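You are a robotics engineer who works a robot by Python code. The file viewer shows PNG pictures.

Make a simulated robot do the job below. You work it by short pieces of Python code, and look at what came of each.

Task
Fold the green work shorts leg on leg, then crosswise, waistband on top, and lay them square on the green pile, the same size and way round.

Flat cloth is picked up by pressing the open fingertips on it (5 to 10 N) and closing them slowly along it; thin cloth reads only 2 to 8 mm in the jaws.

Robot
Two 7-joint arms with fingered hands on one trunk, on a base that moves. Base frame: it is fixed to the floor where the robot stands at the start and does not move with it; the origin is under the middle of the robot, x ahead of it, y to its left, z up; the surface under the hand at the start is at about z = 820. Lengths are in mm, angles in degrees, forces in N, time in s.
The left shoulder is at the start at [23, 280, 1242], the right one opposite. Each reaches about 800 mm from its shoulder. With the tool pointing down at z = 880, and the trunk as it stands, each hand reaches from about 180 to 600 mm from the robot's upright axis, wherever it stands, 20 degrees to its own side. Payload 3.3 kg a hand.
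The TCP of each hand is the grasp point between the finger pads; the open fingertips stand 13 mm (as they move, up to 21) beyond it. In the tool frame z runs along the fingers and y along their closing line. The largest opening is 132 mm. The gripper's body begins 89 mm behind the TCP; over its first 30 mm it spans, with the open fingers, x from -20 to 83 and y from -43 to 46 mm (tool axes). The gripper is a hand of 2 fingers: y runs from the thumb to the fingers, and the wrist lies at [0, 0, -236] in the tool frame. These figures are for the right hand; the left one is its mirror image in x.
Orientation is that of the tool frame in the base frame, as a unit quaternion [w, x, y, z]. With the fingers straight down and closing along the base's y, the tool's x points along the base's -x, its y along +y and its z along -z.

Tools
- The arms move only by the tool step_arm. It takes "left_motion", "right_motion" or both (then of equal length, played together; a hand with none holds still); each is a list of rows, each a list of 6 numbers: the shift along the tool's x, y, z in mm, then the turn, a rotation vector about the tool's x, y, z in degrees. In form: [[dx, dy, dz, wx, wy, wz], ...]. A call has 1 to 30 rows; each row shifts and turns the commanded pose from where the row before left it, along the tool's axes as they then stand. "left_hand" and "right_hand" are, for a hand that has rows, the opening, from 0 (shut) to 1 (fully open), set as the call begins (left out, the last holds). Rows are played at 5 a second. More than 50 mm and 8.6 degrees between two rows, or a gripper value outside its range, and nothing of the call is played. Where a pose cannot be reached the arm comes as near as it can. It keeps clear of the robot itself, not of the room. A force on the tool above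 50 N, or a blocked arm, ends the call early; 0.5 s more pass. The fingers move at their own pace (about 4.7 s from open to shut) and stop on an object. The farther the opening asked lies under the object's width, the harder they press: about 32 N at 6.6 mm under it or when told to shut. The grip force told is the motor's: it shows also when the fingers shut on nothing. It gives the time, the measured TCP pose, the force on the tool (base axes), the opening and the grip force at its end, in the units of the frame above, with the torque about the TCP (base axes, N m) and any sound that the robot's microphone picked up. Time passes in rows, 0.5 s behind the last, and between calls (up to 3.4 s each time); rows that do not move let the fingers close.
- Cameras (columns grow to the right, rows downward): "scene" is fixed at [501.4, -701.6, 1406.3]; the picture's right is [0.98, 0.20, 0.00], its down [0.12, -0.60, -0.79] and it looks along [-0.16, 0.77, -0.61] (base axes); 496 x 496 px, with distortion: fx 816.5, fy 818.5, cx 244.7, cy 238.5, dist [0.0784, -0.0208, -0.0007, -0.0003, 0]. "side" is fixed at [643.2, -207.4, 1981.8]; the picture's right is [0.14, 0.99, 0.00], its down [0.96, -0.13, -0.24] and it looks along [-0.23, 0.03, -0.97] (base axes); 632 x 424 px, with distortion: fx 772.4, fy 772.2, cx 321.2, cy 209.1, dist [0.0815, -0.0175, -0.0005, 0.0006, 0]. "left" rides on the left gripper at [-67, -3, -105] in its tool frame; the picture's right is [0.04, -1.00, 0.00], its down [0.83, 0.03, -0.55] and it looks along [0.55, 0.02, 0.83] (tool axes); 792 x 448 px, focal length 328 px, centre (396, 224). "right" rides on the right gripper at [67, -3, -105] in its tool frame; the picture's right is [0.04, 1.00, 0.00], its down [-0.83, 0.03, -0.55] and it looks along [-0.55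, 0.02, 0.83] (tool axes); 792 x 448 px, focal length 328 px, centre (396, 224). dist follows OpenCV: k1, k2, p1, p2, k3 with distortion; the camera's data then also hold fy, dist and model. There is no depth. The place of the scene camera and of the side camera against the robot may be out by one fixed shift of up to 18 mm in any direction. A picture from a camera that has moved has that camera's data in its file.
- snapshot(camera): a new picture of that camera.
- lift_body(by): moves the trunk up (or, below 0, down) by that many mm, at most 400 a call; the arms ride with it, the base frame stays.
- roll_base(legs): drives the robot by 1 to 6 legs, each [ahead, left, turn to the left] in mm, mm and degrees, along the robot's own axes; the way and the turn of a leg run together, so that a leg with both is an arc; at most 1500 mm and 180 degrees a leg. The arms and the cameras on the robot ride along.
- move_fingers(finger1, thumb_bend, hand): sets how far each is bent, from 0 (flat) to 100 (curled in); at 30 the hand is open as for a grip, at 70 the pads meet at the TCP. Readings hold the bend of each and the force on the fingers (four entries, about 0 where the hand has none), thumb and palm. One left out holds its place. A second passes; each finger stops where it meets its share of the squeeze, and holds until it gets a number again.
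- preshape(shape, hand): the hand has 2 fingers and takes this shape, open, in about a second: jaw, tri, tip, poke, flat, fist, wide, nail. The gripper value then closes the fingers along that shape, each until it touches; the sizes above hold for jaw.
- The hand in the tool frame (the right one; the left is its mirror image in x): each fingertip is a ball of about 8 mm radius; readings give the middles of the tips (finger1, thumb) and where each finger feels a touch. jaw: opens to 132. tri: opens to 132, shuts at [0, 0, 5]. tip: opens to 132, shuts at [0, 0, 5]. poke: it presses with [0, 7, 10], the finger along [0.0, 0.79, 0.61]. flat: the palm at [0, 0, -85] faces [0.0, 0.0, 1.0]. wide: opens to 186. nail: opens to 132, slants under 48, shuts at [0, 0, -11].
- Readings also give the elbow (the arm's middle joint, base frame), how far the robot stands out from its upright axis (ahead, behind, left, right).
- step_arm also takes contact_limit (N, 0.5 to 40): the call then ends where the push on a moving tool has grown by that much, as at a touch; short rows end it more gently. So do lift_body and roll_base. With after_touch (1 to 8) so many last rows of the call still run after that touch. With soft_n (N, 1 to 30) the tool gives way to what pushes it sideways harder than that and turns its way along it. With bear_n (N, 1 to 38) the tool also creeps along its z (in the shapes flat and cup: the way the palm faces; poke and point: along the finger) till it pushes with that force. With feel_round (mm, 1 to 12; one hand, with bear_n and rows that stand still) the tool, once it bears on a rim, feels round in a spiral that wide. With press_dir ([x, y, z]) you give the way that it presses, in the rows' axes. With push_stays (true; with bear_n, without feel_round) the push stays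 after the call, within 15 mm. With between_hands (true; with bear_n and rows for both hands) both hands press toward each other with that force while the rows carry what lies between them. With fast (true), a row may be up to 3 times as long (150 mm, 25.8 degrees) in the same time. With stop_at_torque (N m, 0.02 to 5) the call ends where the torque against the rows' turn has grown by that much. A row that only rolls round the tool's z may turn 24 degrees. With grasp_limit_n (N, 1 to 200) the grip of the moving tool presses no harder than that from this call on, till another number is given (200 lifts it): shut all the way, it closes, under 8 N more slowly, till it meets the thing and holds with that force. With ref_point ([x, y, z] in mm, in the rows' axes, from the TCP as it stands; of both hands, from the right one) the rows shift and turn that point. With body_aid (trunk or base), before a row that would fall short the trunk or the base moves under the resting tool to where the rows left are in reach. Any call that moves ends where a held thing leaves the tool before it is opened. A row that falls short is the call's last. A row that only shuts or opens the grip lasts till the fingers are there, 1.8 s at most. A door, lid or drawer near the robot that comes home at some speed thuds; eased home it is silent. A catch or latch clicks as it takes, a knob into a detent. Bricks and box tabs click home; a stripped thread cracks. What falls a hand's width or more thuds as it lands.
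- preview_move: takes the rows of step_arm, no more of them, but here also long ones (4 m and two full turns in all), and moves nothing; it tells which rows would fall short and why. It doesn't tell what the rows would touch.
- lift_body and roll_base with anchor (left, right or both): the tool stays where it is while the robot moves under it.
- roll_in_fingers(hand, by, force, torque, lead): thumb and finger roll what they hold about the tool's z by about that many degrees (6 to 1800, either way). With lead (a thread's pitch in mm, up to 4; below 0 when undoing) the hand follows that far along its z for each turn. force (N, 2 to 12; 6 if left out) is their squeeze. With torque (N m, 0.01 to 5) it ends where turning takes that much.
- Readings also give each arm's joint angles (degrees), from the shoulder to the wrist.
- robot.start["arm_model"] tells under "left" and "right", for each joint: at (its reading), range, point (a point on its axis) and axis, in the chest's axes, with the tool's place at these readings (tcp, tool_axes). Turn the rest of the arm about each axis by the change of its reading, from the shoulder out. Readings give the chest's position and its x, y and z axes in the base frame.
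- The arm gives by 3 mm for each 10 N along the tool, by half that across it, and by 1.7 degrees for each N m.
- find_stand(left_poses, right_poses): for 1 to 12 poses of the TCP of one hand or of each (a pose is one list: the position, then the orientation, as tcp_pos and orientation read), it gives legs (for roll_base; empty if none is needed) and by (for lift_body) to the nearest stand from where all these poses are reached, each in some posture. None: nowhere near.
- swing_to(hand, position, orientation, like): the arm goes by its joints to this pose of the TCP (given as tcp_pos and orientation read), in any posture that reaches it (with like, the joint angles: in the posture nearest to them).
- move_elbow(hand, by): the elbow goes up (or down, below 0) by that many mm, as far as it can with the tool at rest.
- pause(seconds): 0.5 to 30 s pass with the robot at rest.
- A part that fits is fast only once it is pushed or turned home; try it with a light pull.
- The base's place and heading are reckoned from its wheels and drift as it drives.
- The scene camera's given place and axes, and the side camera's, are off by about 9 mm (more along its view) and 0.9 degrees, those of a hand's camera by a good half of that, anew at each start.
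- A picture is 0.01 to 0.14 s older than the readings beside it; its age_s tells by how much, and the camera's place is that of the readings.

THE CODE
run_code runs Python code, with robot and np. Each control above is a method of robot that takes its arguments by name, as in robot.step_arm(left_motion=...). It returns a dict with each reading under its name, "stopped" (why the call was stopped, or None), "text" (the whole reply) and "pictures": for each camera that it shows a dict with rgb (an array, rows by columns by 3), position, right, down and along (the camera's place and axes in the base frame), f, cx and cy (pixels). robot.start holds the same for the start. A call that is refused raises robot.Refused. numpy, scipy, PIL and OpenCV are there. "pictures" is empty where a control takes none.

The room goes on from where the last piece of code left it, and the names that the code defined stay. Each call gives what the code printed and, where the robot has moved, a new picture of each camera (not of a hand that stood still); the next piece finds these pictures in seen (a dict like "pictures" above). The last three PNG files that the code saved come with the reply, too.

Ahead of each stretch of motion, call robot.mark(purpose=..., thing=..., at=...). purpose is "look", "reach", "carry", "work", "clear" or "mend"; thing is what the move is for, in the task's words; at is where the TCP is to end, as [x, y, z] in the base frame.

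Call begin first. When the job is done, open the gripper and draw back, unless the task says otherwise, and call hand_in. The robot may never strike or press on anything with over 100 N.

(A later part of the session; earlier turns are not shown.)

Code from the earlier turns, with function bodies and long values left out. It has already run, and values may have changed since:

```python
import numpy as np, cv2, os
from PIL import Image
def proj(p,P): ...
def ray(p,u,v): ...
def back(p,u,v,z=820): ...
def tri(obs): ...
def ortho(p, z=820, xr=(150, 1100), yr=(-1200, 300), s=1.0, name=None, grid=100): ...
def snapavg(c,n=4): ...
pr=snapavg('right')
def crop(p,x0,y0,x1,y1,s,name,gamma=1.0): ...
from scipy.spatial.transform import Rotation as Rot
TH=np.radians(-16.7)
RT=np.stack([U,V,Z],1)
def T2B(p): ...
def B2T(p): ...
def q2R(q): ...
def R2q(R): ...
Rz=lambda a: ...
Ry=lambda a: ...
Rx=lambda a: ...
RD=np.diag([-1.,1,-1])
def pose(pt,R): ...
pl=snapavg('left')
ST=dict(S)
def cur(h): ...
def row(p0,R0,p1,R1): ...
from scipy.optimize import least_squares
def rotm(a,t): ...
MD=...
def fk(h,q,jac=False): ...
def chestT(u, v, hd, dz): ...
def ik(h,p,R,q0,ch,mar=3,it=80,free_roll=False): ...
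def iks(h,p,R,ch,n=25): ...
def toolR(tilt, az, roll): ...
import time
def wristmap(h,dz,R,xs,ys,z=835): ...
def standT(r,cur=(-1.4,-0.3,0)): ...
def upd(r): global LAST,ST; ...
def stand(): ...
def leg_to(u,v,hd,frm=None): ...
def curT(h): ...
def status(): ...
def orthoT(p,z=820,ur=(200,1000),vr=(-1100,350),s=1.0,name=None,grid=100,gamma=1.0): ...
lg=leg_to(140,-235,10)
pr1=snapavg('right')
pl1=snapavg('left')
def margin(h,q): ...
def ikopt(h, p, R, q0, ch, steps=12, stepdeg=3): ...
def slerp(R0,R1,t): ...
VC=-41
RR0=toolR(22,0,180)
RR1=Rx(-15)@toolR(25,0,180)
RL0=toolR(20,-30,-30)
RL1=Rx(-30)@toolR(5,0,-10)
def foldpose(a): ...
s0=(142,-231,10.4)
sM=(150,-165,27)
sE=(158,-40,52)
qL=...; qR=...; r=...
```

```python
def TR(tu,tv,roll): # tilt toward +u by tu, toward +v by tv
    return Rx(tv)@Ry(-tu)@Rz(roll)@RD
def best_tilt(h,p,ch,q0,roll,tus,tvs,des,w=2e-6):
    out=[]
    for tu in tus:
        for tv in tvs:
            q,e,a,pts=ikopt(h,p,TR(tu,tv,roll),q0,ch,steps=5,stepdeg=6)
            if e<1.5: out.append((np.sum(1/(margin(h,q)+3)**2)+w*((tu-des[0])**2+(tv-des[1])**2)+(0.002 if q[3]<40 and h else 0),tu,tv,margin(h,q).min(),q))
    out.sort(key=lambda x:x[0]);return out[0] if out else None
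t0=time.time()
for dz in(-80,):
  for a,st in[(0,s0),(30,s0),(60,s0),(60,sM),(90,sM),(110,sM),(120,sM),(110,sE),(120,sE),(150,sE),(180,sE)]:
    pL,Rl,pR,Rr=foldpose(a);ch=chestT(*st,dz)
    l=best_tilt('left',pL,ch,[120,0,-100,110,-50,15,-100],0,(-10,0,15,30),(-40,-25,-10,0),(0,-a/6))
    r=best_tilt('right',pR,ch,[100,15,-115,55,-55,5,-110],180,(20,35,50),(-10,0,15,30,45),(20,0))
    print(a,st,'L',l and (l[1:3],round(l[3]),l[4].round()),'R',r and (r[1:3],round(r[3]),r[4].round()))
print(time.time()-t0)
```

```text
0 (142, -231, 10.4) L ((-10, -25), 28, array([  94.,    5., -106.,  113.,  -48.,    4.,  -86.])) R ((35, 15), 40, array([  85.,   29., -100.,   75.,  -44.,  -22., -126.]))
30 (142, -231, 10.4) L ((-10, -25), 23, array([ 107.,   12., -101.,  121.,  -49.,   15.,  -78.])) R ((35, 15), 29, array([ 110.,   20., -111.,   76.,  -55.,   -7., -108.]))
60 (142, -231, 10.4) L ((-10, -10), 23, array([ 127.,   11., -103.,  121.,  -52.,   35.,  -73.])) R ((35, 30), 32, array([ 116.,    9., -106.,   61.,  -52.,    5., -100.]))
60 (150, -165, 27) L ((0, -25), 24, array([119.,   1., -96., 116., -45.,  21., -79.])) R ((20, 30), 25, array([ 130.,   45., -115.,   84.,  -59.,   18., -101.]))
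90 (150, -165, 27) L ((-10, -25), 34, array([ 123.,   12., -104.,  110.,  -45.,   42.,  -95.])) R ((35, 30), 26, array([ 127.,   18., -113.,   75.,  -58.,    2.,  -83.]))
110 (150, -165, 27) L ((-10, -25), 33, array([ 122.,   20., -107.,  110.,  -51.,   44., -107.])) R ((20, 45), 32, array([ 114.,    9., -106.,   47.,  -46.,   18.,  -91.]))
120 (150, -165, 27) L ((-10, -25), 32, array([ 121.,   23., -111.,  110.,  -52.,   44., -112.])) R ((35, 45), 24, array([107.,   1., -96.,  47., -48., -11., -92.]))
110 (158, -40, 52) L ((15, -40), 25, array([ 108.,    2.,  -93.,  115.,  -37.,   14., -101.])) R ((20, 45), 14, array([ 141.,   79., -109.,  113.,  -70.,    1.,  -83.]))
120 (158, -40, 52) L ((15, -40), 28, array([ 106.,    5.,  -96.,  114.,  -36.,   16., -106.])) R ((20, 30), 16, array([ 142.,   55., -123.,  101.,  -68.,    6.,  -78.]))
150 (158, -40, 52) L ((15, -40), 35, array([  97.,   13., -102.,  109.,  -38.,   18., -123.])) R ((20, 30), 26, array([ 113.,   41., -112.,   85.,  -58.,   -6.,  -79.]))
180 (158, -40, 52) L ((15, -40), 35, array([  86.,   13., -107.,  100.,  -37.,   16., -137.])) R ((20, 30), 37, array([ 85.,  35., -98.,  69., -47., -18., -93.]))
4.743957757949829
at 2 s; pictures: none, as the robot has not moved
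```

```python
t0=time.time()
dz=-80
def ev(a,st):
    pL,Rl,pR,Rr=foldpose(a);ch=chestT(*st,dz)
    l=best_tilt('left',pL,ch,[120,0,-100,110,-50,15,-100],0,(-10,10,25),(-55,-40,-25,-10),(0,-a/6))
    r=best_tilt('right',pR,ch,[100,15,-115,55,-55,5,-110],180,(10,25,40),(15,30,45,55),(20,0))
    print(a,st,'L',l and (l[1:3],round(l[3]),l[4].round()),'R',r and (r[1:3],round(r[3]),r[4].round()))
for a in (75,85,95): ev(a,s0)
for st in[(155,-40,45),(155,-80,45),(155,-110,45)]:
    for a in (75,85,95,180): ev(a,st)
print(time.time()-t0)
```

```text
75 (142, -231, 10.4) L ((-10, -10), 20, array([ 130.,   20., -105.,  124.,  -54.,   39.,  -78.])) R ((40, 45), 30, array([110.,   7., -97.,  62., -44.,  -8., -94.]))
85 (142, -231, 10.4) L ((-10, -10), 18, array([ 132.,   25., -106.,  126.,  -56.,   40.,  -82.])) R ((40, 45), 16, array([111.,  -7., -98.,  44., -44.,  -3., -95.]))
95 (142, -231, 10.4) L ((-10, -25), 15, array([ 126.,   45., -106.,  129.,  -56.,   40.,  -96.])) R ((40, 55), 10, array([106., -13., -97.,  35., -35.,  -4., -94.]))
75 (155, -40, 45) L ((10, -55), 18, array([ 96.,  -5., -93., 114., -29.,   5., -96.])) R ((10, 45), 27, array([  30.,  110.,  -12.,   98.,  -57.,   38., -108.]))
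85 (155, -40, 45) L ((10, -40), 15, array([113.,  -8., -92., 113., -34.,  12., -88.])) R ((25, 55), 20, array([108.,  97., -71., 118., -64.,   7., -94.]))
95 (155, -40, 45) L ((10, -40), 21, array([109.,  -2., -91., 114., -39.,  13., -92.])) R ((25, 55), 21, array([106.,  89., -72., 118., -63.,  -0., -88.]))
180 (155, -40, 45) L ((10, -40), 38, array([  87.,   18., -107.,  102.,  -39.,   16., -134.])) R ((25, 30), 38, array([  81.,   20.,  -92.,   55.,  -46.,  -23., -102.]))
75 (155, -80, 45) L ((10, -40), 17, array([109.,  -6., -90., 113., -38.,  11., -90.])) R ((25, 55), 22, array([107., 100., -72., 119., -62.,   8., -96.]))
85 (155, -80, 45) L ((10, -40), 22, array([109.,  -1., -91., 115., -39.,  14., -93.])) R ((25, 55), 21, array([106.,  91., -72., 118., -63.,   1., -89.]))
95 (155, -80, 45) L ((10, -40), 27, array([109.,   4., -92., 115., -39.,  17., -97.])) R ((10, 45), 20, array([ 141.,   69., -114.,   95.,  -64.,   21.,  -96.]))
180 (155, -80, 45) L ((10, -40), 33, array([  89.,   21., -108.,   98.,  -40.,   22., -139.])) R ((40, 30), 29, array([  78.,    6.,  -93.,   42.,  -39.,  -39., -104.]))
75 (155, -110, 45) L ((10, -40), 22, array([109.,  -1., -92., 115., -38.,  13., -94.])) R ((25, 55), 23, array([106.,  95., -72., 119., -61.,   3., -92.]))
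85 (155, -110, 45) L ((10, -40), 27, array([109.,   4., -92., 115., -39.,  17., -97.])) R ((10, 45), 17, array([ 143.,   73., -114.,   95.,  -67.,   22.,  -98.]))
95 (155, -110, 45) L ((10, -25), 22, array([122.,  -1., -95., 114., -43.,  21., -94.])) R ((10, 45), 22, array([ 135.,   65., -110.,   93.,  -62.,   19.,  -93.]))
180 (155, -110, 45) L ((10, -25), 37, array([  96.,   17., -110.,  103.,  -47.,   13., -135.])) R ((25, 45), 37, array([  75.,   14.,  -89.,   43.,  -26.,  -18., -109.]))
4.365499258041382
at 2 s; pictures: none, as the robot has not moved
```

```python
for dz in (-50,-80):
  ch=chestT(*s0,dz)
  for az in(-30,-45,-60):
    for tl in(15,25,35):
        q,e,a,pts=ikopt('left',(360,-217,840),toolR(tl,az,az),[100,0,-100,110,-50,5,-80],ch)
        print('L',dz,az,tl,round(e),round(margin('left',q).min()),q.round(),pts[3].round(),pts[5].round())
  for az,tl in((10,25),(20,25),(20,32),(30,30)):
        q,e,a,pts=ikopt('right',(785,-343,840),toolR(tl,az,az+180),[90,20,-100,60,-50,-10,-120],ch)
        print('R',dz,az,tl,round(e),round(margin('right',q).min()),q.round(),pts[3].round())
```

```text
L -50 -30 15 0 4 [  93.  -19. -105.  117.  -76.  -20.  -86.] [ 400.  -20. 1193.] [ 307. -186. 1068.]
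L -50 -30 25 0 1 [  93.  -22. -110.  124.  -79.  -34.  -73.] [ 396.  -35. 1190.] [ 274. -167. 1054.]
L -50 -30 35 6 1 [  89.  -22. -116.  129.  -83.  -49.  -66.] [ 395.  -34. 1171.] [ 258. -141. 1036.]
L -50 -45 15 0 9 [  93.  -14. -106.  118.  -70.  -20. -105.] [ 404.    1. 1196.] [ 317. -174. 1068.]
L -50 -45 25 0 10 [  92.  -13. -111.  127.  -68.  -36.  -99.] [ 405.    8. 1189.] [ 289. -146. 1054.]
L -50 -45 35 0 10 [  88.  -13. -116.  132.  -70.  -54.  -94.] [ 404.   11. 1167.] [ 264. -121. 1034.]
L -50 -60 15 0 12 [  95.  -11. -108.  118.  -63.  -18. -124.] [ 406.   19. 1203.] [ 329. -164. 1068.]
L -50 -60 25 0 18 [  91.   -4. -110.  126.  -59.  -33. -127.] [ 408.   54. 1181.] [ 310. -131. 1054.]
L -50 -60 35 0 13 [  81.    6. -110.  131.  -52.  -47. -142.] [ 396.  106. 1131.] [ 292. -100. 1034.]
R -50 10 25 0 32 [  90.   12. -114.   50.  -52.   -3. -137.] [ 508. -486. 1176.]
R -50 20 25 0 27 [  91.   15. -117.   53.  -47.    2. -145.] [ 509. -500. 1181.]
R -50 20 32 0 28 [  90.   22. -115.   66.  -41.  -10. -144.] [ 507. -535. 1176.]
R -50 30 30 0 22 [  93.   21. -123.   63.  -35.    2. -150.] [ 508. -533. 1187.]
L -80 -30 15 0 4 [ 101.  -19. -103.  120.  -73.  -14.  -82.] [ 396.  -22. 1204.] [ 307. -186. 1068.]
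L -80 -30 25 0 1 [  99.  -22. -105.  128.  -79.  -29.  -70.] [ 394.  -36. 1192.] [ 274. -167. 1054.]
L -80 -30 35 7 1 [  96.  -22. -110.  134.  -83.  -43.  -62.] [ 395.  -35. 1176.] [ 260. -140. 1037.]
L -80 -45 15 0 8 [ 101.  -15. -104.  121.  -68.  -15. -101.] [ 401.   -0. 1205.] [ 317. -174. 1068.]
L -80 -45 25 0 9 [ 100.  -14. -107.  130.  -68.  -31.  -94.] [ 403.    5. 1195.] [ 290. -146. 1054.]
L -80 -45 35 0 7 [  97.  -16. -113.  136.  -71.  -48.  -85.] [ 403.   -5. 1179.] [ 264. -121. 1034.]
L -80 -60 15 0 12 [ 101.  -11. -105.  121.  -63.  -13. -121.] [ 403.   20. 1205.] [ 330. -164. 1068.]
L -80 -60 25 0 14 [  97.   -5. -107.  130.  -60.  -28. -122.] [ 407.   50. 1185.] [ 310. -130. 1054.]
L -80 -60 35 0 9 [  90.    3. -109.  135.  -55.  -43. -131.] [ 405.   90. 1147.] [ 292. -100. 1034.]
R -80 10 25 0 29 [  94.   13. -114.   54.  -55.   -1. -135.] [ 509. -490. 1167.]
R -80 20 25 0 29 [  96.   16. -118.   56.  -49.    4. -143.] [ 509. -504. 1173.]
R -80 20 32 0 29 [  94.   23. -113.   69.  -45.   -9. -143.] [ 507. -540. 1164.]
R -80 30 30 0 22 [  97.   22. -121.   66.  -39.    2. -150.] [ 506. -539. 1176.]
at 2 s; pictures: none, as the robot has not moved
```

```python
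def chestNow():
    return B2T(ST['chest position']),RT.T@np.array(ST['chest axes']).T
def path_rows(ways,step=45,ang=8,n=None):
    # ways: {hand:[(p,R),...]} in the table frame, equal lengths; returns rows per hand
    st={h:curT(h) for h in ways};rows={h:[] for h in ways}
    K=len(next(iter(ways.values())))
    for k in range(K):
        m=1
        for h in ways:
            p,R=ways[h][k];p0,R0=st[h]
            m=max(m,int(np.ceil(np.linalg.norm(np.array(p)-p0)/step-1e-6)),int(np.ceil(np.degrees(np.linalg.norm(Rot.from_matrix(R0.T@R).as_rotvec()))/ang-1e-6)))
        if n: m=max(m,n[k] if hasattr(n,'__len__') else n)
        for h in ways:
            p,R=ways[h][k];p=np.array(p,float);p0,R0=st[h];pa,Ra=p0,R0
            for i in range(1,m+1):
                pb=p0+(p-p0)*i/m;Rb=slerp(R0,R,i/m);rows[h].append(row(pa,Ra,pb,Rb));pa,Ra=pb,Rb
            st[h]=(p,R)
    return {h+'_motion':rows[h] for h in ways}
def prev(rows):
    r=robot.preview_move(**rows);print('rows',len(next(iter(rows.values()))),'|',r['text'][:900]);return r
def mark(purpose,thing,pt): robot.mark(purpose=purpose,thing=thing,at=[float(x) for x in T2B(pt)])
def go(ways,step=45,ang=8,n=None,**kw):
    rows=path_rows(ways,step,ang,n);r=upd(robot.step_arm(**rows,**kw));return r
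GR=toolR(25,15,195);GL=toolR(15,-45,-45)
preR=np.array([770,-345,925.]);preL=np.array([362,-214,915.])
q,e,a,pts=ikopt('right',preR,GR,[90,20,-100,60,-50,-10,-130],chestNow());print(q,e,a)
rowsL=path_rows({'left':[(preL,GL)]},step=35);prev(rowsL)
mark('reach','green work shorts, hem corner of the right leg',preR)
ps_=pose(preR,GR)
r=upd(robot.swing_to(hand='right',position=ps_[:3],orientation=ps_[3:],like=[float(x) for x in q]));status()
```

```text
[  96.5   17.9 -115.    62.7  -53.    -1.9 -136.2] 0.0002585407706213272 0.00013051095193506384
rows 8 | every row is in reach
left fingertips at the last pose, as now bent (base frame): [[350.0, -273.0, 911.0], [219.0, -344.0, 912.0]]
t 7.2 stopped None stand [ 141.9 -231.2   10.4] chest z 1241.2
left [ 472.6 -128.7 1043.4] z-axis [  -0.    0. -100.] y-axis [-18.  98.   0.] F [0.1, 0.0, 0.2] w 131.9 g 0.1 q [125.1, -4.0, -109.0, 94.7, -65.5, 32.1, -80.0]
right [ 769.8 -345.1  924.9] z-axis [ 41.  11. -91.] y-axis [ 26. -97.  -0.] F [-0.2, -0.4, 0.2] w 131.9 g 0.0 q [97.0, 18.9, -114.4, 64.9, -53.6, -2.8, -135.4]
at 7 s; pictures: scene, right, side
```

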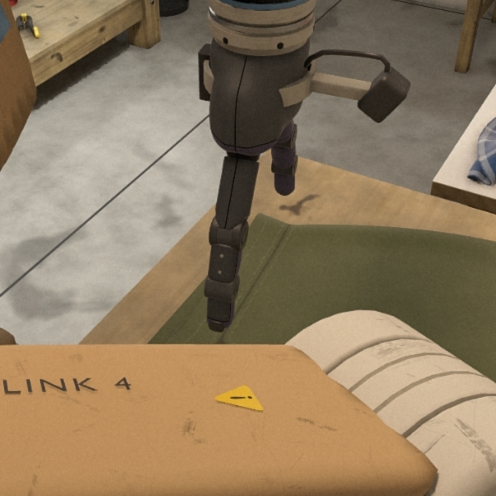

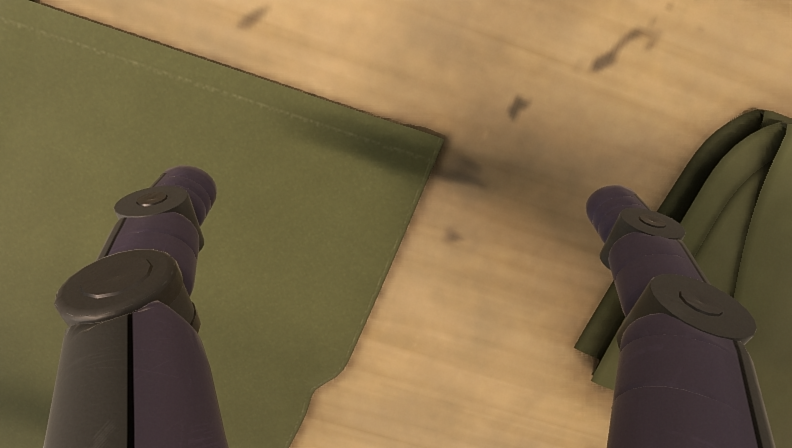

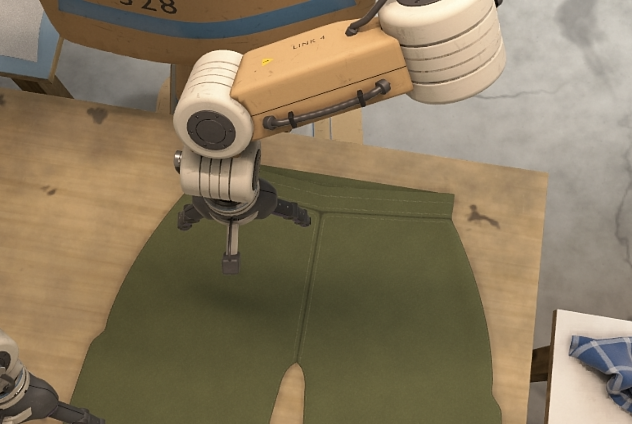

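```python
pr2=snapavg('right');SR2=dict(ST)
a=orthoT(pr1,z=820,ur=(600,980),vr=(-620,-100),s=2,grid=50);b=orthoT(pr2,z=820,ur=(600,980),vr=(-620,-100),s=2,grid=50);c=orthoT(pr,z=820,ur=(600,980),vr=(-620,-100),s=2,grid=50)
Image.fromarray(np.vstack([np.hstack([a,b]),np.hstack([c,c*0])])).save('o1.png')
crop(pr2,540,80,792,420,4,'c1.png',0.6)
```

```text
at 7 s; pictures: c1.png
```

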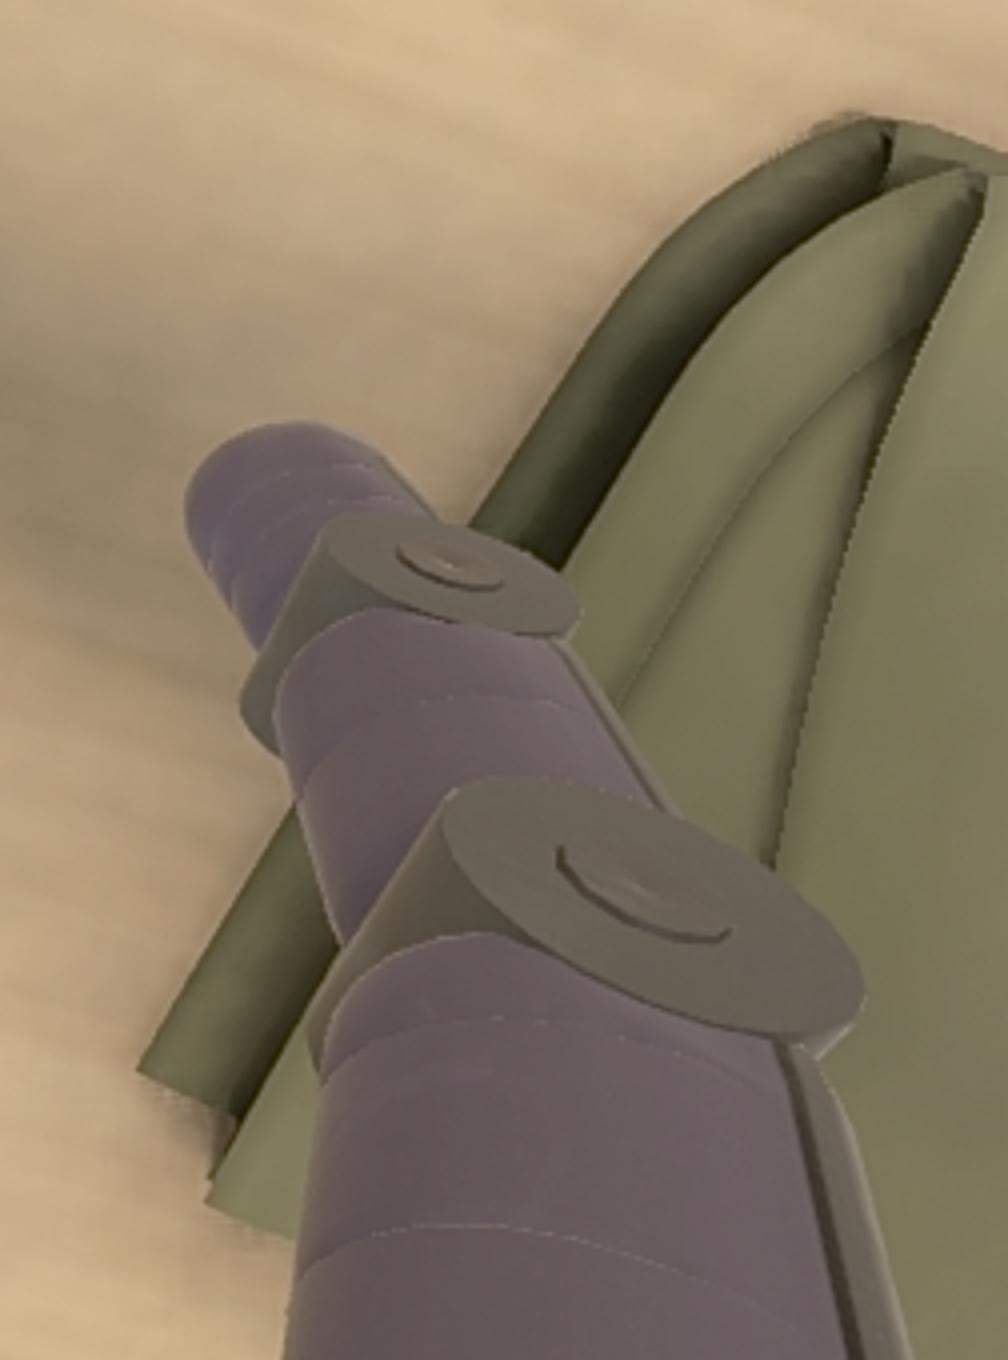

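View /workdir/runs/start0/o1.png

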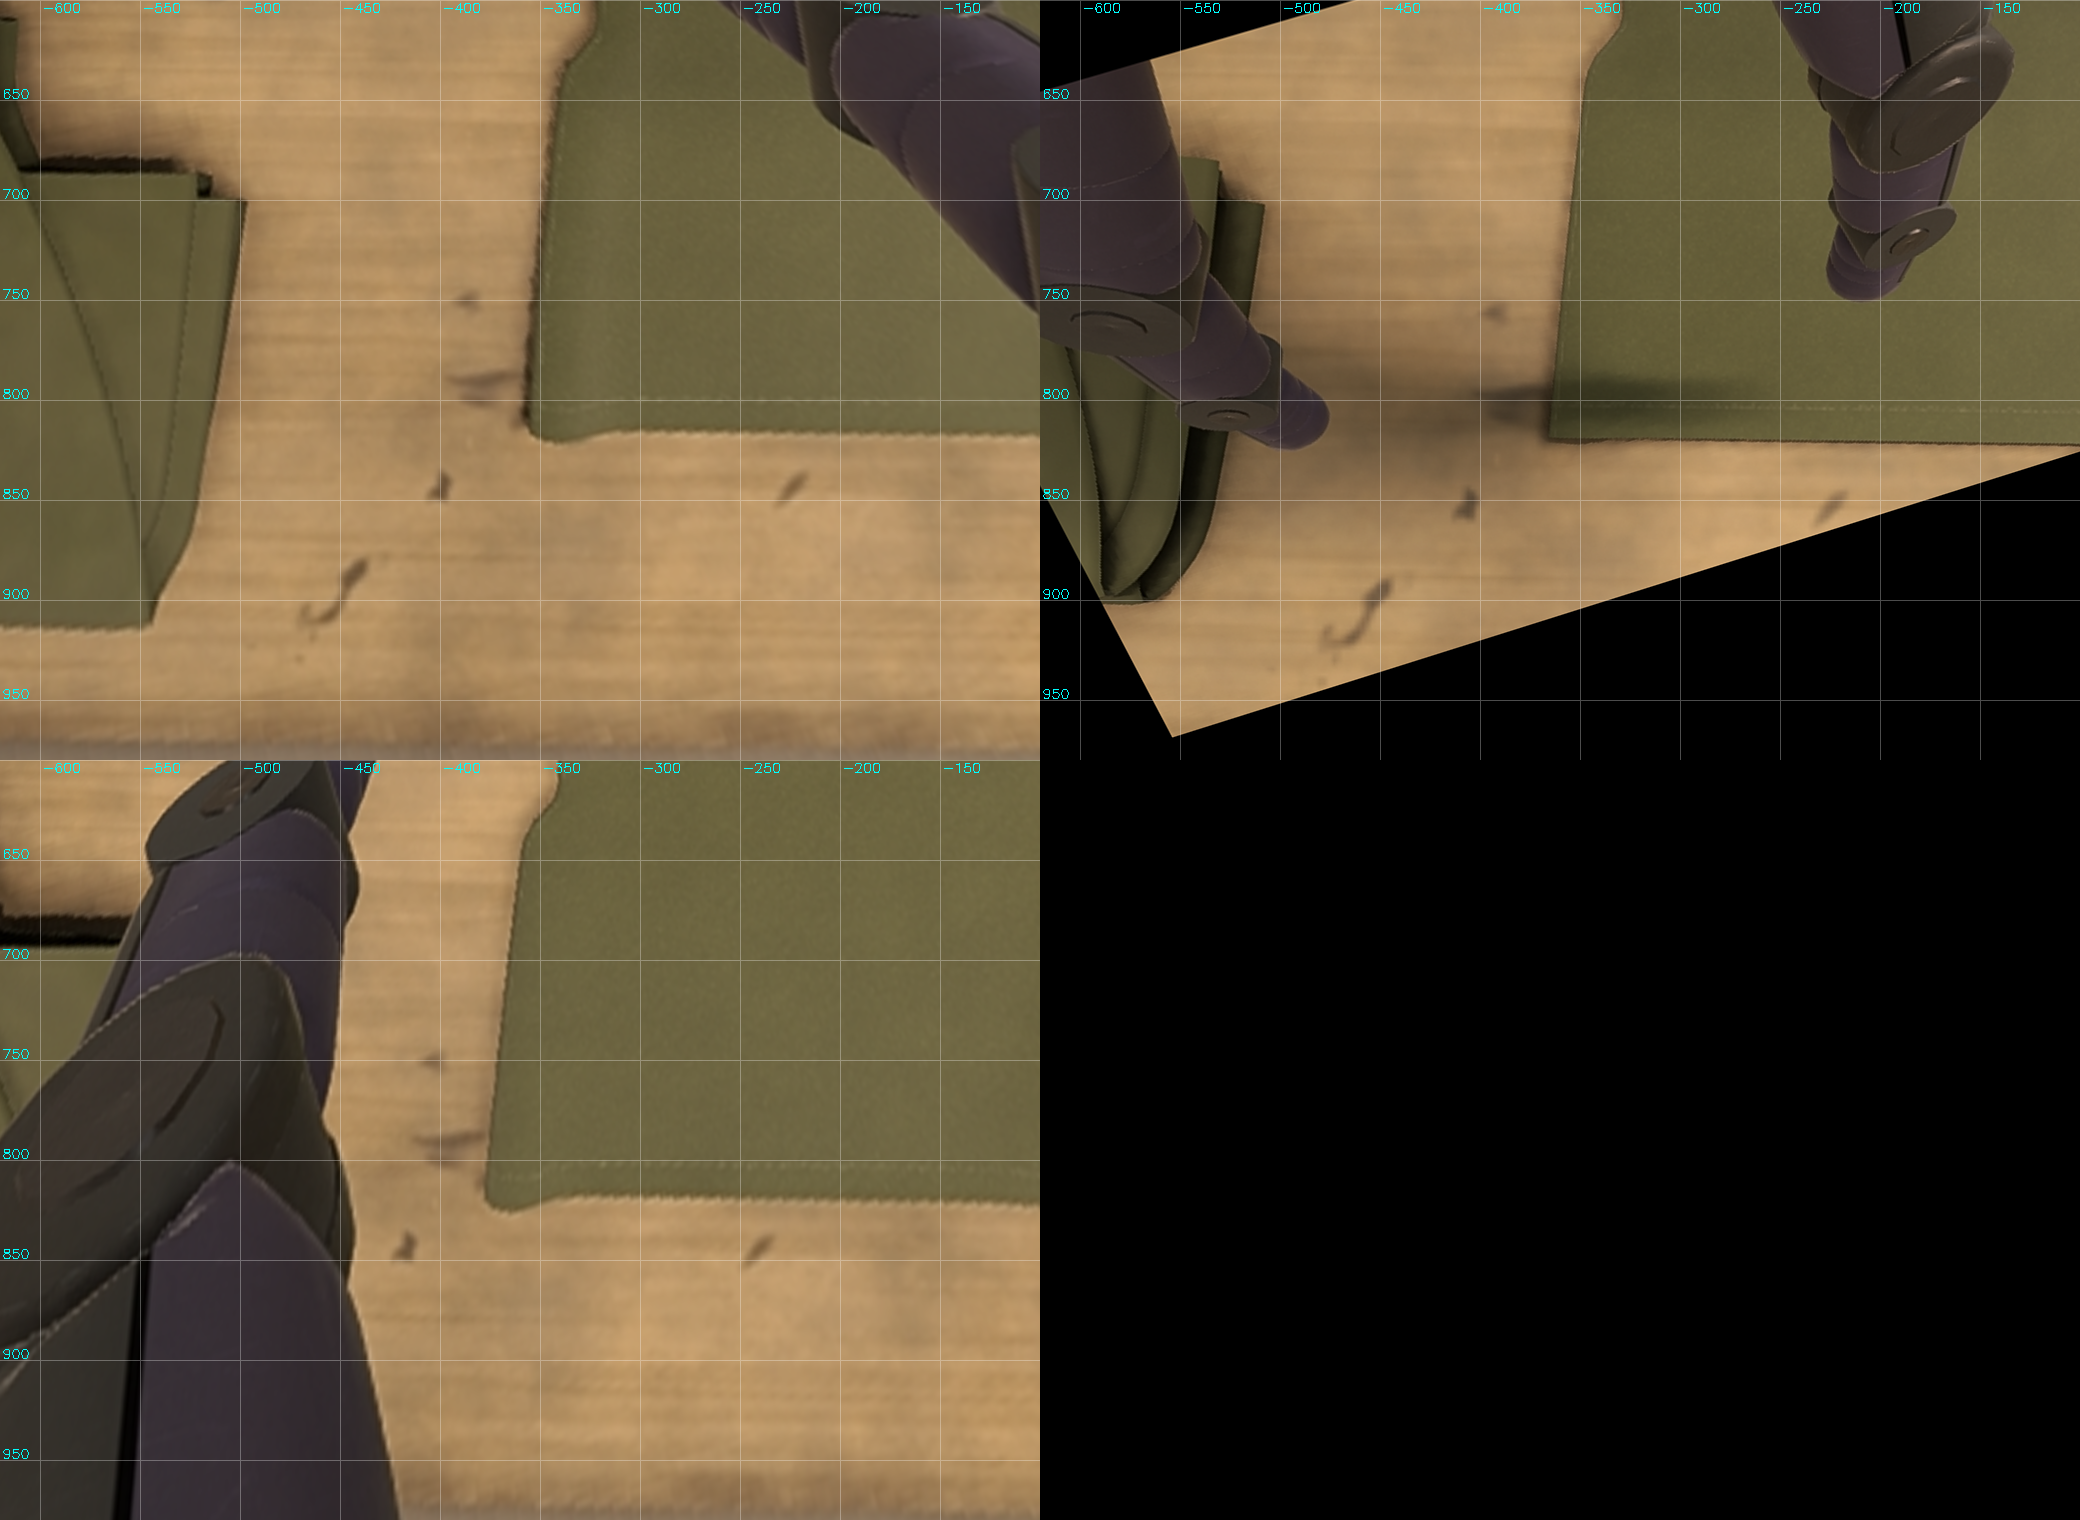

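```python
def camT(p):
    q=dict(p)
    for k in('position','right','down','along'):q[k]=B2T(p[k])
    return q
def fixcam(p,x,odo=(0,0,0)):
    q=dict(p);C=np.stack([p['right'],p['down'],p['along']],1)
    C2=C@Rot.from_rotvec(np.radians(x[3:6])).as_matrix();pos=p['position']+C@x[:3]
    Ro=Rz(odo[2]);pos=Ro@pos+np.array([odo[0],odo[1],0]);C2=Ro@C2
    q['position']=pos;q['right'],q['down'],q['along']=C2.T;return q
def o2px(p,c,r): return proj(camT(p),[600+r/2,-620+c/2,820])
kn={'k1':[(440,488),(426,505),(405,488)],'k2':[(468,301),(453,313),(433,301)],'k3':[(792,489),(790,507),(759,490)],'h1':[(355,572),(339,594),None],'h2':[(320,615),(298,641),None]}
views=[pr1,pr2,pr]
obs={n:[None if o is None else o2px(p,*o) for p,o in zip(views,l)] for n,l in kn.items()}
obs['k4']=[np.array([503,0.]),None,None]
del obs['k4']
def res(x):
    cams=[fixcam(camT(pr1),x),fixcam(camT(pr2),x),fixcam(camT(pr),x,x[7:10])];out=[]
    for n,l in obs.items():
        P=[back(c,*o,z=820+x[6])[:2] for c,o in zip(cams,l) if o is not None];m=np.mean(P,0)
        for p in P: out+=list((p-m)/1.0)
    return np.r_[out,x[:3]/3,x[3:6]/0.35,x[6]/2,x[7:9]/6,x[9]/0.7]
sol=least_squares(res,np.zeros(10));print(np.round(sol.x,2).tolist(),sol.fun.round(1))
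CAL={'right':sol.x[:6].copy(),'left':np.zeros(6)}
c1,c2=fixcam(camT(pr1),CAL['right']),fixcam(camT(pr2),CAL['right'])
for n,a,b in[('pile far-left top',(334,338.5),(786,124)),('pile hem top corner',(371.5,232.5),(591.5,380)),('pile hem low corner',(388.5,245),(574.5,347.5)),('hem corner',(461,317),(445,135)),('notch',(535,218),(342,372))]:
    print(n,tri([(c1,*a),(c2,*b)]))
for z in(850,856,862):print(z,[back(c1,*uv,z=z) for uv in[(87.5,111.5),(293.5,163),(334,338.5),(200,319.5),(114,219),(304,220)]])
print('hem',back(c2,445,135,826),back(c2,342,372,826),back(c2,40,2,824))
```

```text
[-2.22, -0.18, 5.03, -0.51, -0.13, 0.14, 2.15, -2.56, 6.51, 0.58] [ 0.1 -0.  -0.5  0.2  0.4 -0.2  0.   0.3  0.  -0.2 -0.1 -0.1  0.4 -0.6 -0.2  0.5 -0.2  0.1 -0.1 -0.2  0.1  0.2 -0.6  0.9  0.6 -0.9 -0.7 -0.1  1.7 -1.5 -0.4
  0.4  1.1 -0.4  1.1  0.8]
pile far-left top (array([ 876.1, -546.9,  850.1]), [0.021253425230634528, 0.02125342523081603])
pile hem top corner (array([ 683.2, -523. ,  827. ]), [2.716997418451727, 2.7169974184516232])
pile hem low corner (array([ 701.8, -499.6,  825.2]), [0.17728444507064295, 0.17728444507079605])
hem corner (array([ 815.3, -361.8,  825.6]), [1.3884956592595947, 1.3884956592594817])
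notch (array([ 626.2, -336.6,  820. ]), [8.874001241826754, 8.874001241826733])
850 [array([ 589.6, -813.5,  850. ]), array([ 599.9, -621. ,  850. ]), array([ 876.2, -546.9,  850. ]), array([ 875.2, -741.1,  850. ]), array([ 715.1, -819.2,  850. ]), array([ 668.6, -605.7,  850. ])]
856 [array([ 586.9, -808.4,  856. ]), array([ 596.9, -619.6,  856. ]), array([ 868. , -546.9,  856. ]), array([ 867.1, -737.4,  856. ]), array([ 709.9, -814.1,  856. ]), array([ 664.4, -604.6,  856. ])]
862 [array([ 584.1, -803.4,  862. ]), array([ 593.9, -618.2,  862. ]), array([ 859.8, -546.9,  862. ]), array([ 858.9, -733.7,  862. ]), array([ 704.8, -808.9,  862. ]), array([ 660.1, -603.5,  862. ])]
hem [ 816.1 -362.9  826. ] [ 636.2 -343.8  826. ] [ 818.8 -104.8  824. ]
at 7 s; pictures: none, as the robot has not moved
```

```python
gR=np.array([784,-340,842.]);gL=np.array([358,-217,842.])
zR=GR[:,2];zL=GL[:,2]
mark('reach','green work shorts, hem corner and waistband corner of the right leg',gL)
r=go({'left':[(gL-60*zL,GL)],'right':[(gR-35*zR,GR)]},n=14,left_hand=0.3,right_hand=0.3);status()
print(ST['left_fingertips'],ST['right_fingertips'],ST['left_bend'])
```

```text
t 10.9 stopped None stand [ 141.9 -231.2   10.4] chest z 1241.1
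left [ 347.1 -205.2  899.7] z-axis [ 18. -18. -97.] y-axis [71. 70.  0.] F [0.2, 0.3, 0.0] w 37.8 g 0.1 q [101.6, -16.5, -109.3, 124.2, -64.0, -18.7, -97.8]
right [ 769.9 -343.6  874.1] z-axis [ 41.  11. -91.] y-axis [ 26. -97.  -0.] F [-0.4, -0.4, 0.4] w 39.2 g 0.1 q [90.6, 16.8, -116.4, 59.8, -48.0, -4.1, -137.3]
[[-0.3, 27.7, 5.1], [-0.3, -28.3, 4.8]] [[-0.3, 27.6, 6.5], [-0.3, -28.6, 5.4]] [58.0, 59.0]
at 11 s; pictures: scene, right, left, side
```

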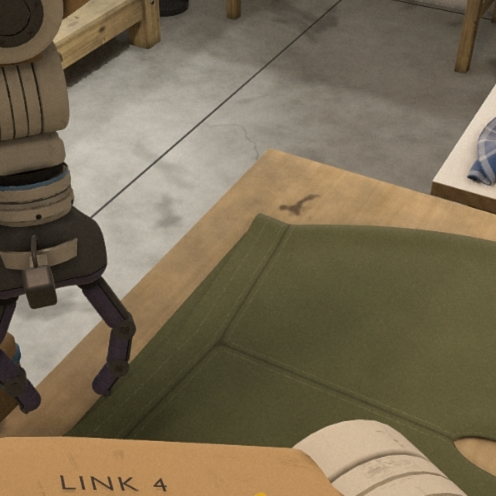

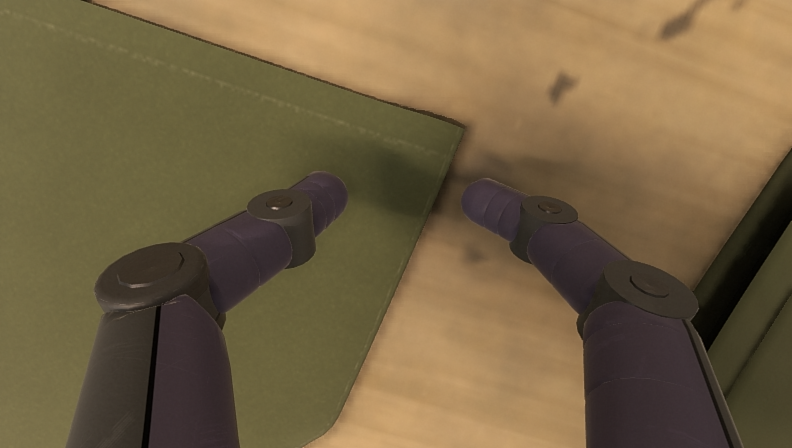

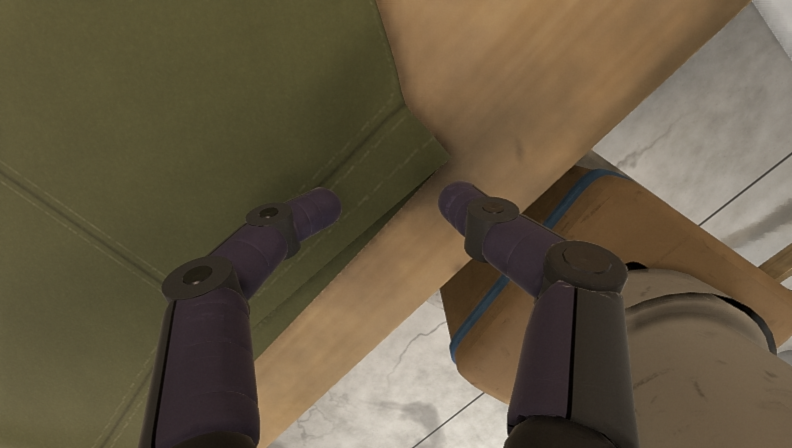

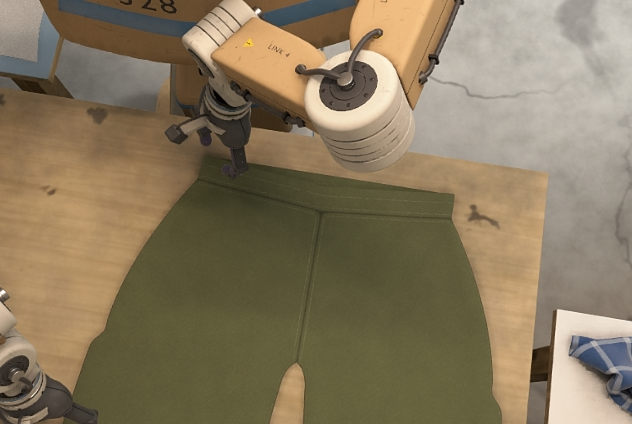

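```python
def cam(c,p=None): 
    p=p or seen[c];return fixcam(camT(p),CAL[c]) if c in CAL else camT(p)
def tipsT(h,p=None,R=None):
    if p is None:p,R=curT(h)
    return [p+R@np.array(t) for t in ST[h+'_fingertips']]
def draw(c,pts,name,s=2,p=None,lines=()):
    q=cam(c,p);im=cv2.resize(q['rgb'],None,fx=s,fy=s,interpolation=cv2.INTER_CUBIC)
    for P,col,rad in pts:
        uv=proj(q,P);d=(np.array(P)-q['position'])@q['along']
        if np.isfinite(uv).all():cv2.circle(im,(int((uv[0]+.5)*s),int((uv[1]+.5)*s)),max(2,int(rad*q['f']/d*s)),col,1)
    for L in lines:
        uv=proj(q,np.array(L,float))
        if np.isfinite(uv).all():cv2.polylines(im,[((uv+.5)*s).astype(np.int32)],False,(255,255,0),1)
    Image.fromarray(im).save(name)
pl3=seen['left'];pr3=seen['right']
for h,g,R in(('left',gL,GL),('right',gR,GR)):
    land=tipsT(h,g-np.array([0,0,7]),R);print(h,land)
    draw(h,[(t,(0,255,255),8) for t in tipsT(h)]+[((t[0],t[1],825),(255,0,0),8) for t in land],h+'_d.png')
print(back(cam('left'),451,155,828),back(cam('left'),404,102,828),back(cam('right'),466,127,826))
print(tri([(cam('left',pl1),466,232),(cam('left'),451,155)]),tri([(cam('left',pl1),477,200),(cam('left'),404,102)]))
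```

```text
left [array([ 378.7, -198.6,  830.2]), array([ 339.1, -238.1,  830.4])]
right [array([ 793.5, -366. ,  829. ]), array([ 778.5, -311.9,  830. ])]
[ 334.7 -236.7  828. ] [ 373.8 -239.2  828. ] [ 815.4 -363.8  826. ]
(array([ 334.1, -234.2,  834.2]), [2.9628588106488456, 2.962858810648773]) (array([ 372.7, -237.4,  826.3]), [2.2157746275477996, 2.215774627547786])
at 11 s; pictures: left_d.png, right_d.png
```

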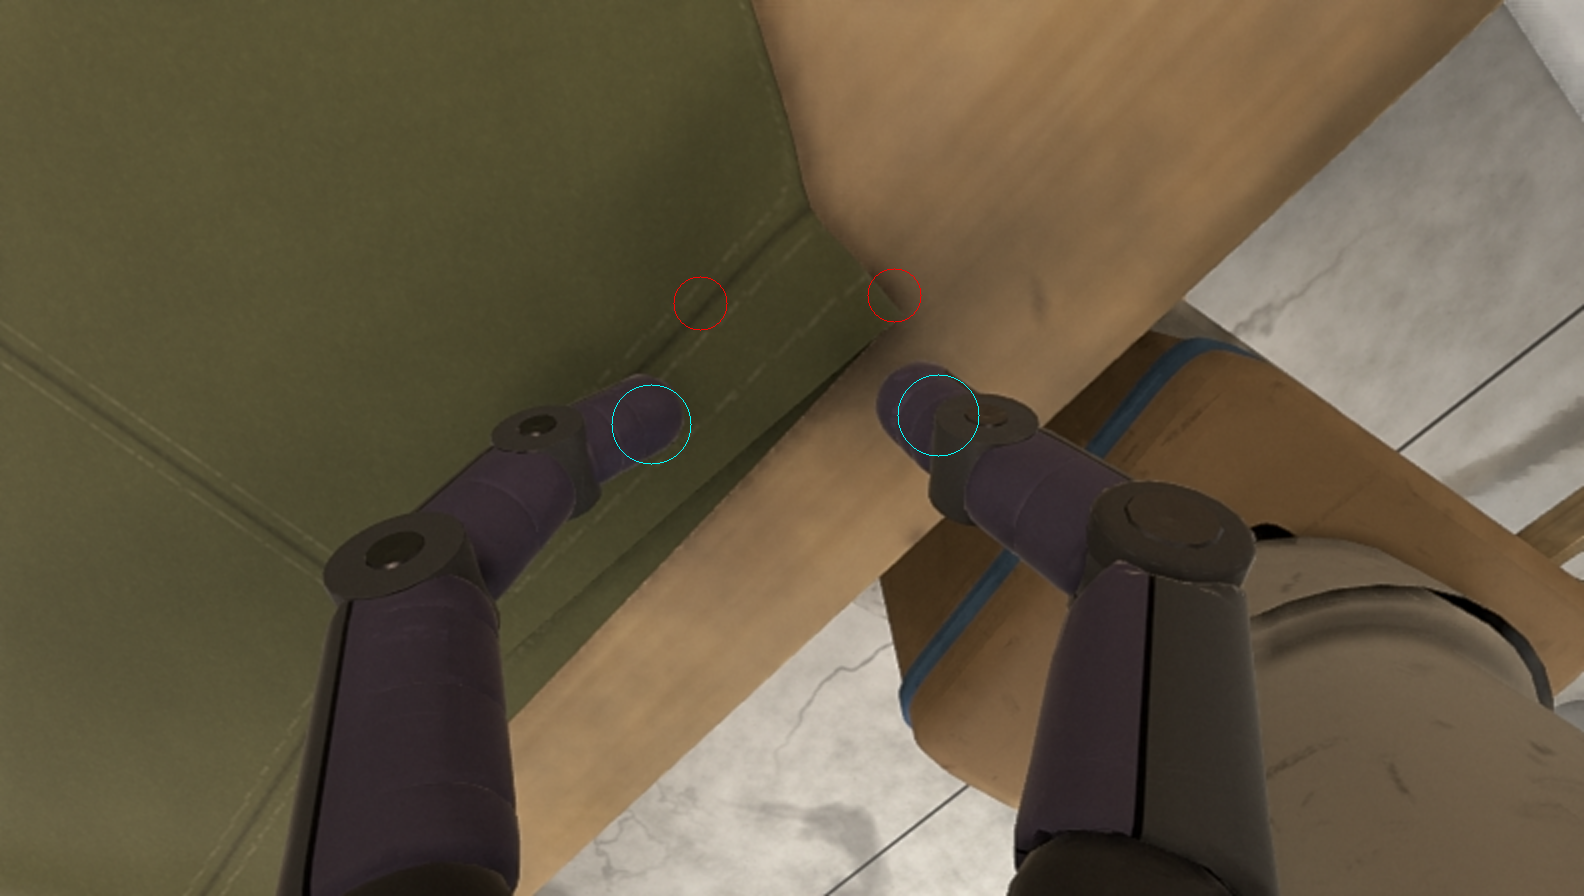

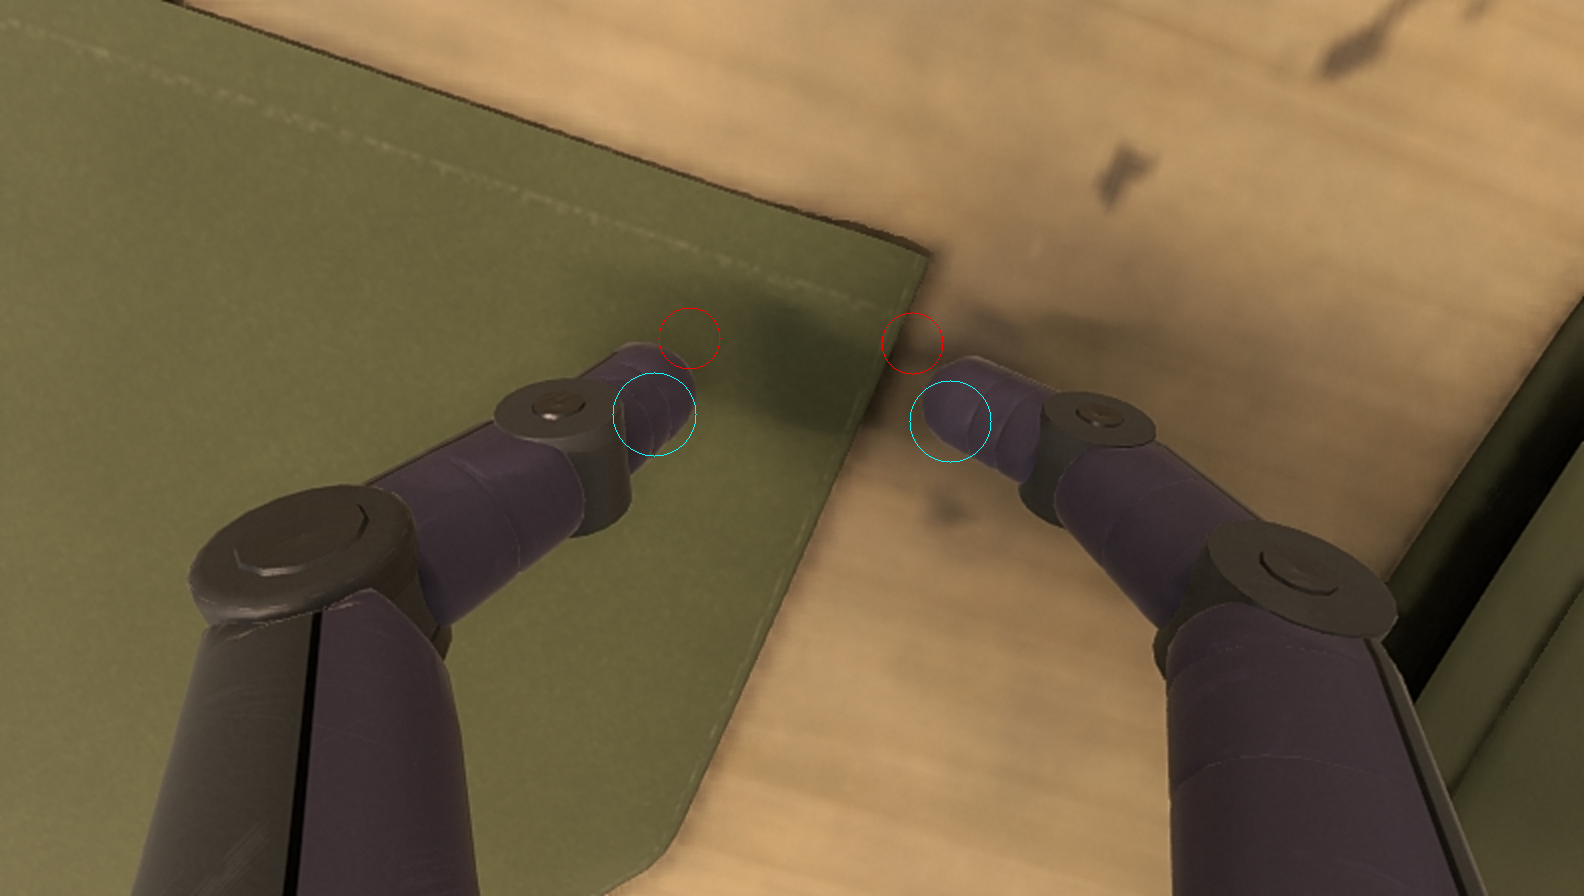

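```python
gL=np.array([362,-217,842.]);gR=np.array([782,-339,842.])
mark('reach','green work shorts, hem corner and waistband corner of the right leg',gL-[0,0,8])
r=go({'left':[(gL,GL)],'right':[(gR,GR)]},n=4);status()
z6=[[0,0,0,0,0,0]]
r=upd(robot.step_arm(left_motion=z6*7,right_motion=z6*7,bear_n=7));status();print(r['text'])
```

```text
t 12.9 stopped None stand [ 141.9 -231.2   10.4] chest z 1240.8
left [ 360.6 -217.4  843.2] z-axis [ 18. -18. -97.] y-axis [71. 71.  0.] F [0.2, -0.3, 0.2] w 37.8 g 0.1 q [88.9, -16.6, -114.8, 112.7, -63.3, -25.4, -109.6]
right [ 782.4 -338.6  842.4] z-axis [ 41.  11. -90.] y-axis [ 26. -97.   0.] F [-0.2, -0.4, 0.5] w 39.2 g 0.1 q [85.6, 11.9, -118.4, 48.7, -43.7, -1.4, -140.5]
t 14.5 stopped None stand [ 141.9 -231.2   10.4] chest z 1240.9
left [ 361.6 -218.1  835.4] z-axis [ 19. -18. -97.] y-axis [71. 71.  1.] F [0.3, 1.0, 5.9] w 40.9 g 0.0 q [87.7, -16.8, -115.9, 111.0, -62.4, -26.0, -111.1]
right [ 786.2 -337.1  834.8] z-axis [ 42.  11. -90.] y-axis [ 26. -97.   0.] F [-2.2, -0.8, 5.4] w 39.5 g 0.0 q [83.9, 9.8, -119.3, 43.7, -42.6, 0.7, -141.6]
t: 14.5
left_tcp_pos: [283.7, -312.8, 835.4]
left_orientation: [0.114, 0.509, 0.851, -0.064]
left_wrist_force: [0.3, 1.0, 5.9]
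left_mean force: [0.25, 0.4, 2.3]
left_ft_torque: [0.01, -0.1, 0.0]
left_grip_width: 40.9
left_grasp_force: 0.0
left_shape: jaw
left_bend: [58.0, 57.0]
left_finger forces: [0.1, 0.0, 0.0, 0.0, 0.0, 0.0]
left_fingertips: [[0.6, 27.0, 5.3], [0.2, -28.2, 3.9]]
left_joint angles: [87.7, -16.8, -115.9, 111.0, -62.4, -26.0, -111.1]
left_elbow: [379.0, -120.1, 1214.0]
right_tcp_pos: [656.2, -548.8, 834.8]
right_orientation: [0.005, 0.975, -0.015, 0.22]
right_wrist_force: [-2.2, -0.8, 5.4]
right_mean force: [-0.87, -0.52, 1.93]
right_ft_torque: [0.03, -0.05, 0.0]
right_grip_width: 39.5
right_grasp_force: 0.0
right_shape: jaw
right_bend: [58.0, 58.0]
right_finger forces: [3.3, 0.0, 0.0, 0.0, 0.0, 0.1]
right_fingertips: [[0.3, 27.8, 5.1], [0.6, -27.7, 3.5]]
right_touch: [[-5.4, 26.8, 15.0], -]
right_joint angles: [83.9, 9.8, -119.3, 43.7, -42.6, 0.7, -141.6]
right_elbow: [345.0, -596.0, 1193.0]
left joints allow a turn about the tool's z of: [10.0, -290.0]
right joints allow a turn about the tool's z of: [360.0, -50.0]
trunk travel left (down, up): [-523.0, 238.0]
robot x, y, heading: [69.5, -262.2, -6.3]
stands out: [640.0, 300.0, 340.0, 380.0]
chest position: [75.5, -260.8, 1240.9]
chest axes: [[0.9941, -0.1069, -0.0181], [0.107, 0.9943, 0.0008], [0.0179, -0.0028, 0.9998]]
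at 15 s; pictures: scene, right, left, side
```

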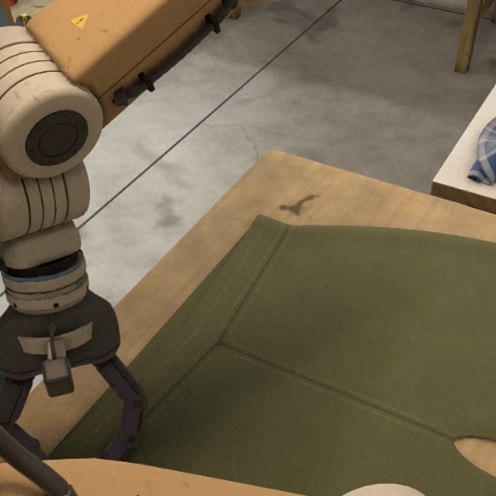

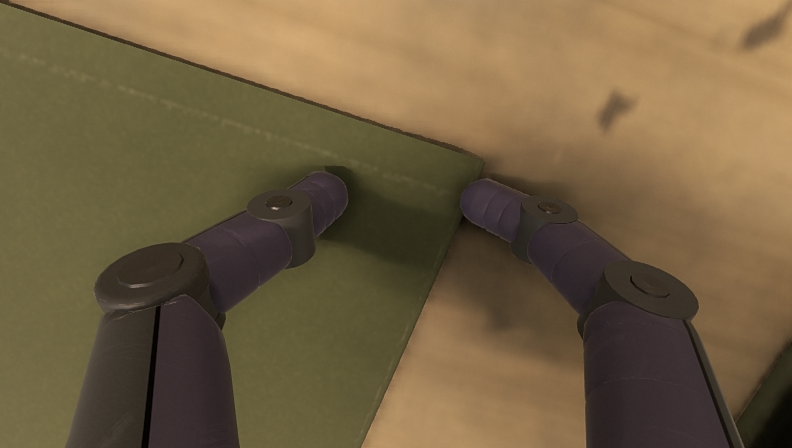

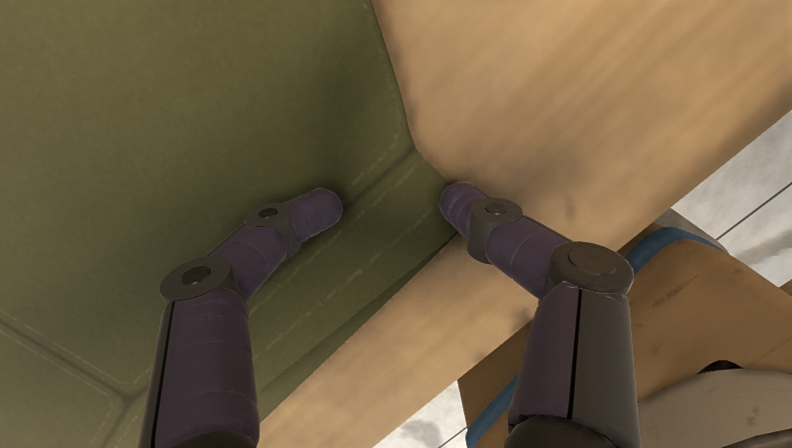

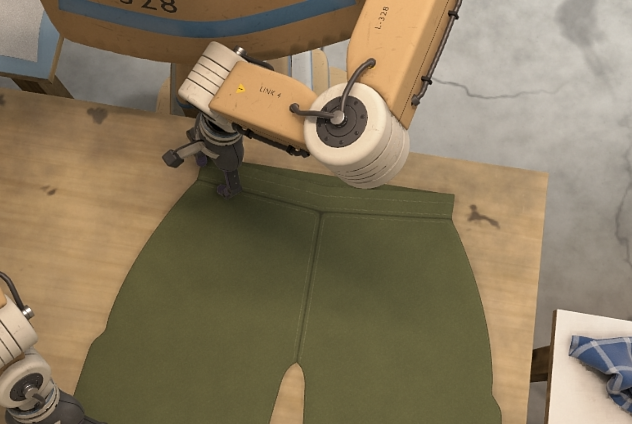

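```python
mark('work','green work shorts, pinch both corners of the right leg',curT('right')[0])
r=upd(robot.step_arm(left_motion=z6*10,right_motion=z6*10,bear_n=7,left_hand=0,right_hand=0));status();print(ST['left_fingertips'],ST['right_fingertips'],ST['left_finger forces'],ST['right_finger forces'])
```

```text
t 19.2 stopped None stand [ 141.9 -231.2   10.4] chest z 1240.9
left [ 363.  -218.5  834. ] z-axis [ 19. -18. -97.] y-axis [71. 71.  1.] F [2.4, 1.1, 7.8] w 10.9 g 32.3 q [87.5, -16.9, -116.1, 110.4, -62.2, -25.8, -111.5]
right [ 786.8 -335.   834. ] z-axis [ 41.  12. -90.] y-axis [ 26. -96.  -0.] F [-2.7, 1.9, 5.5] w 5.9 g 32.8 q [83.7, 9.5, -119.3, 43.0, -42.3, 1.4, -141.9]
[[-0.5, 19.8, 3.6], [-0.2, 1.8, 2.3]] [[-1.1, -0.2, 2.6], [0.0, -17.0, 3.9]] [0.1, 0.0, 0.1, 0.1, 0.0, 0.1] [0.0, 0.0, 0.0, 0.0, 0.0, 0.0]
at 19 s; pictures: scene, right, left, side
```

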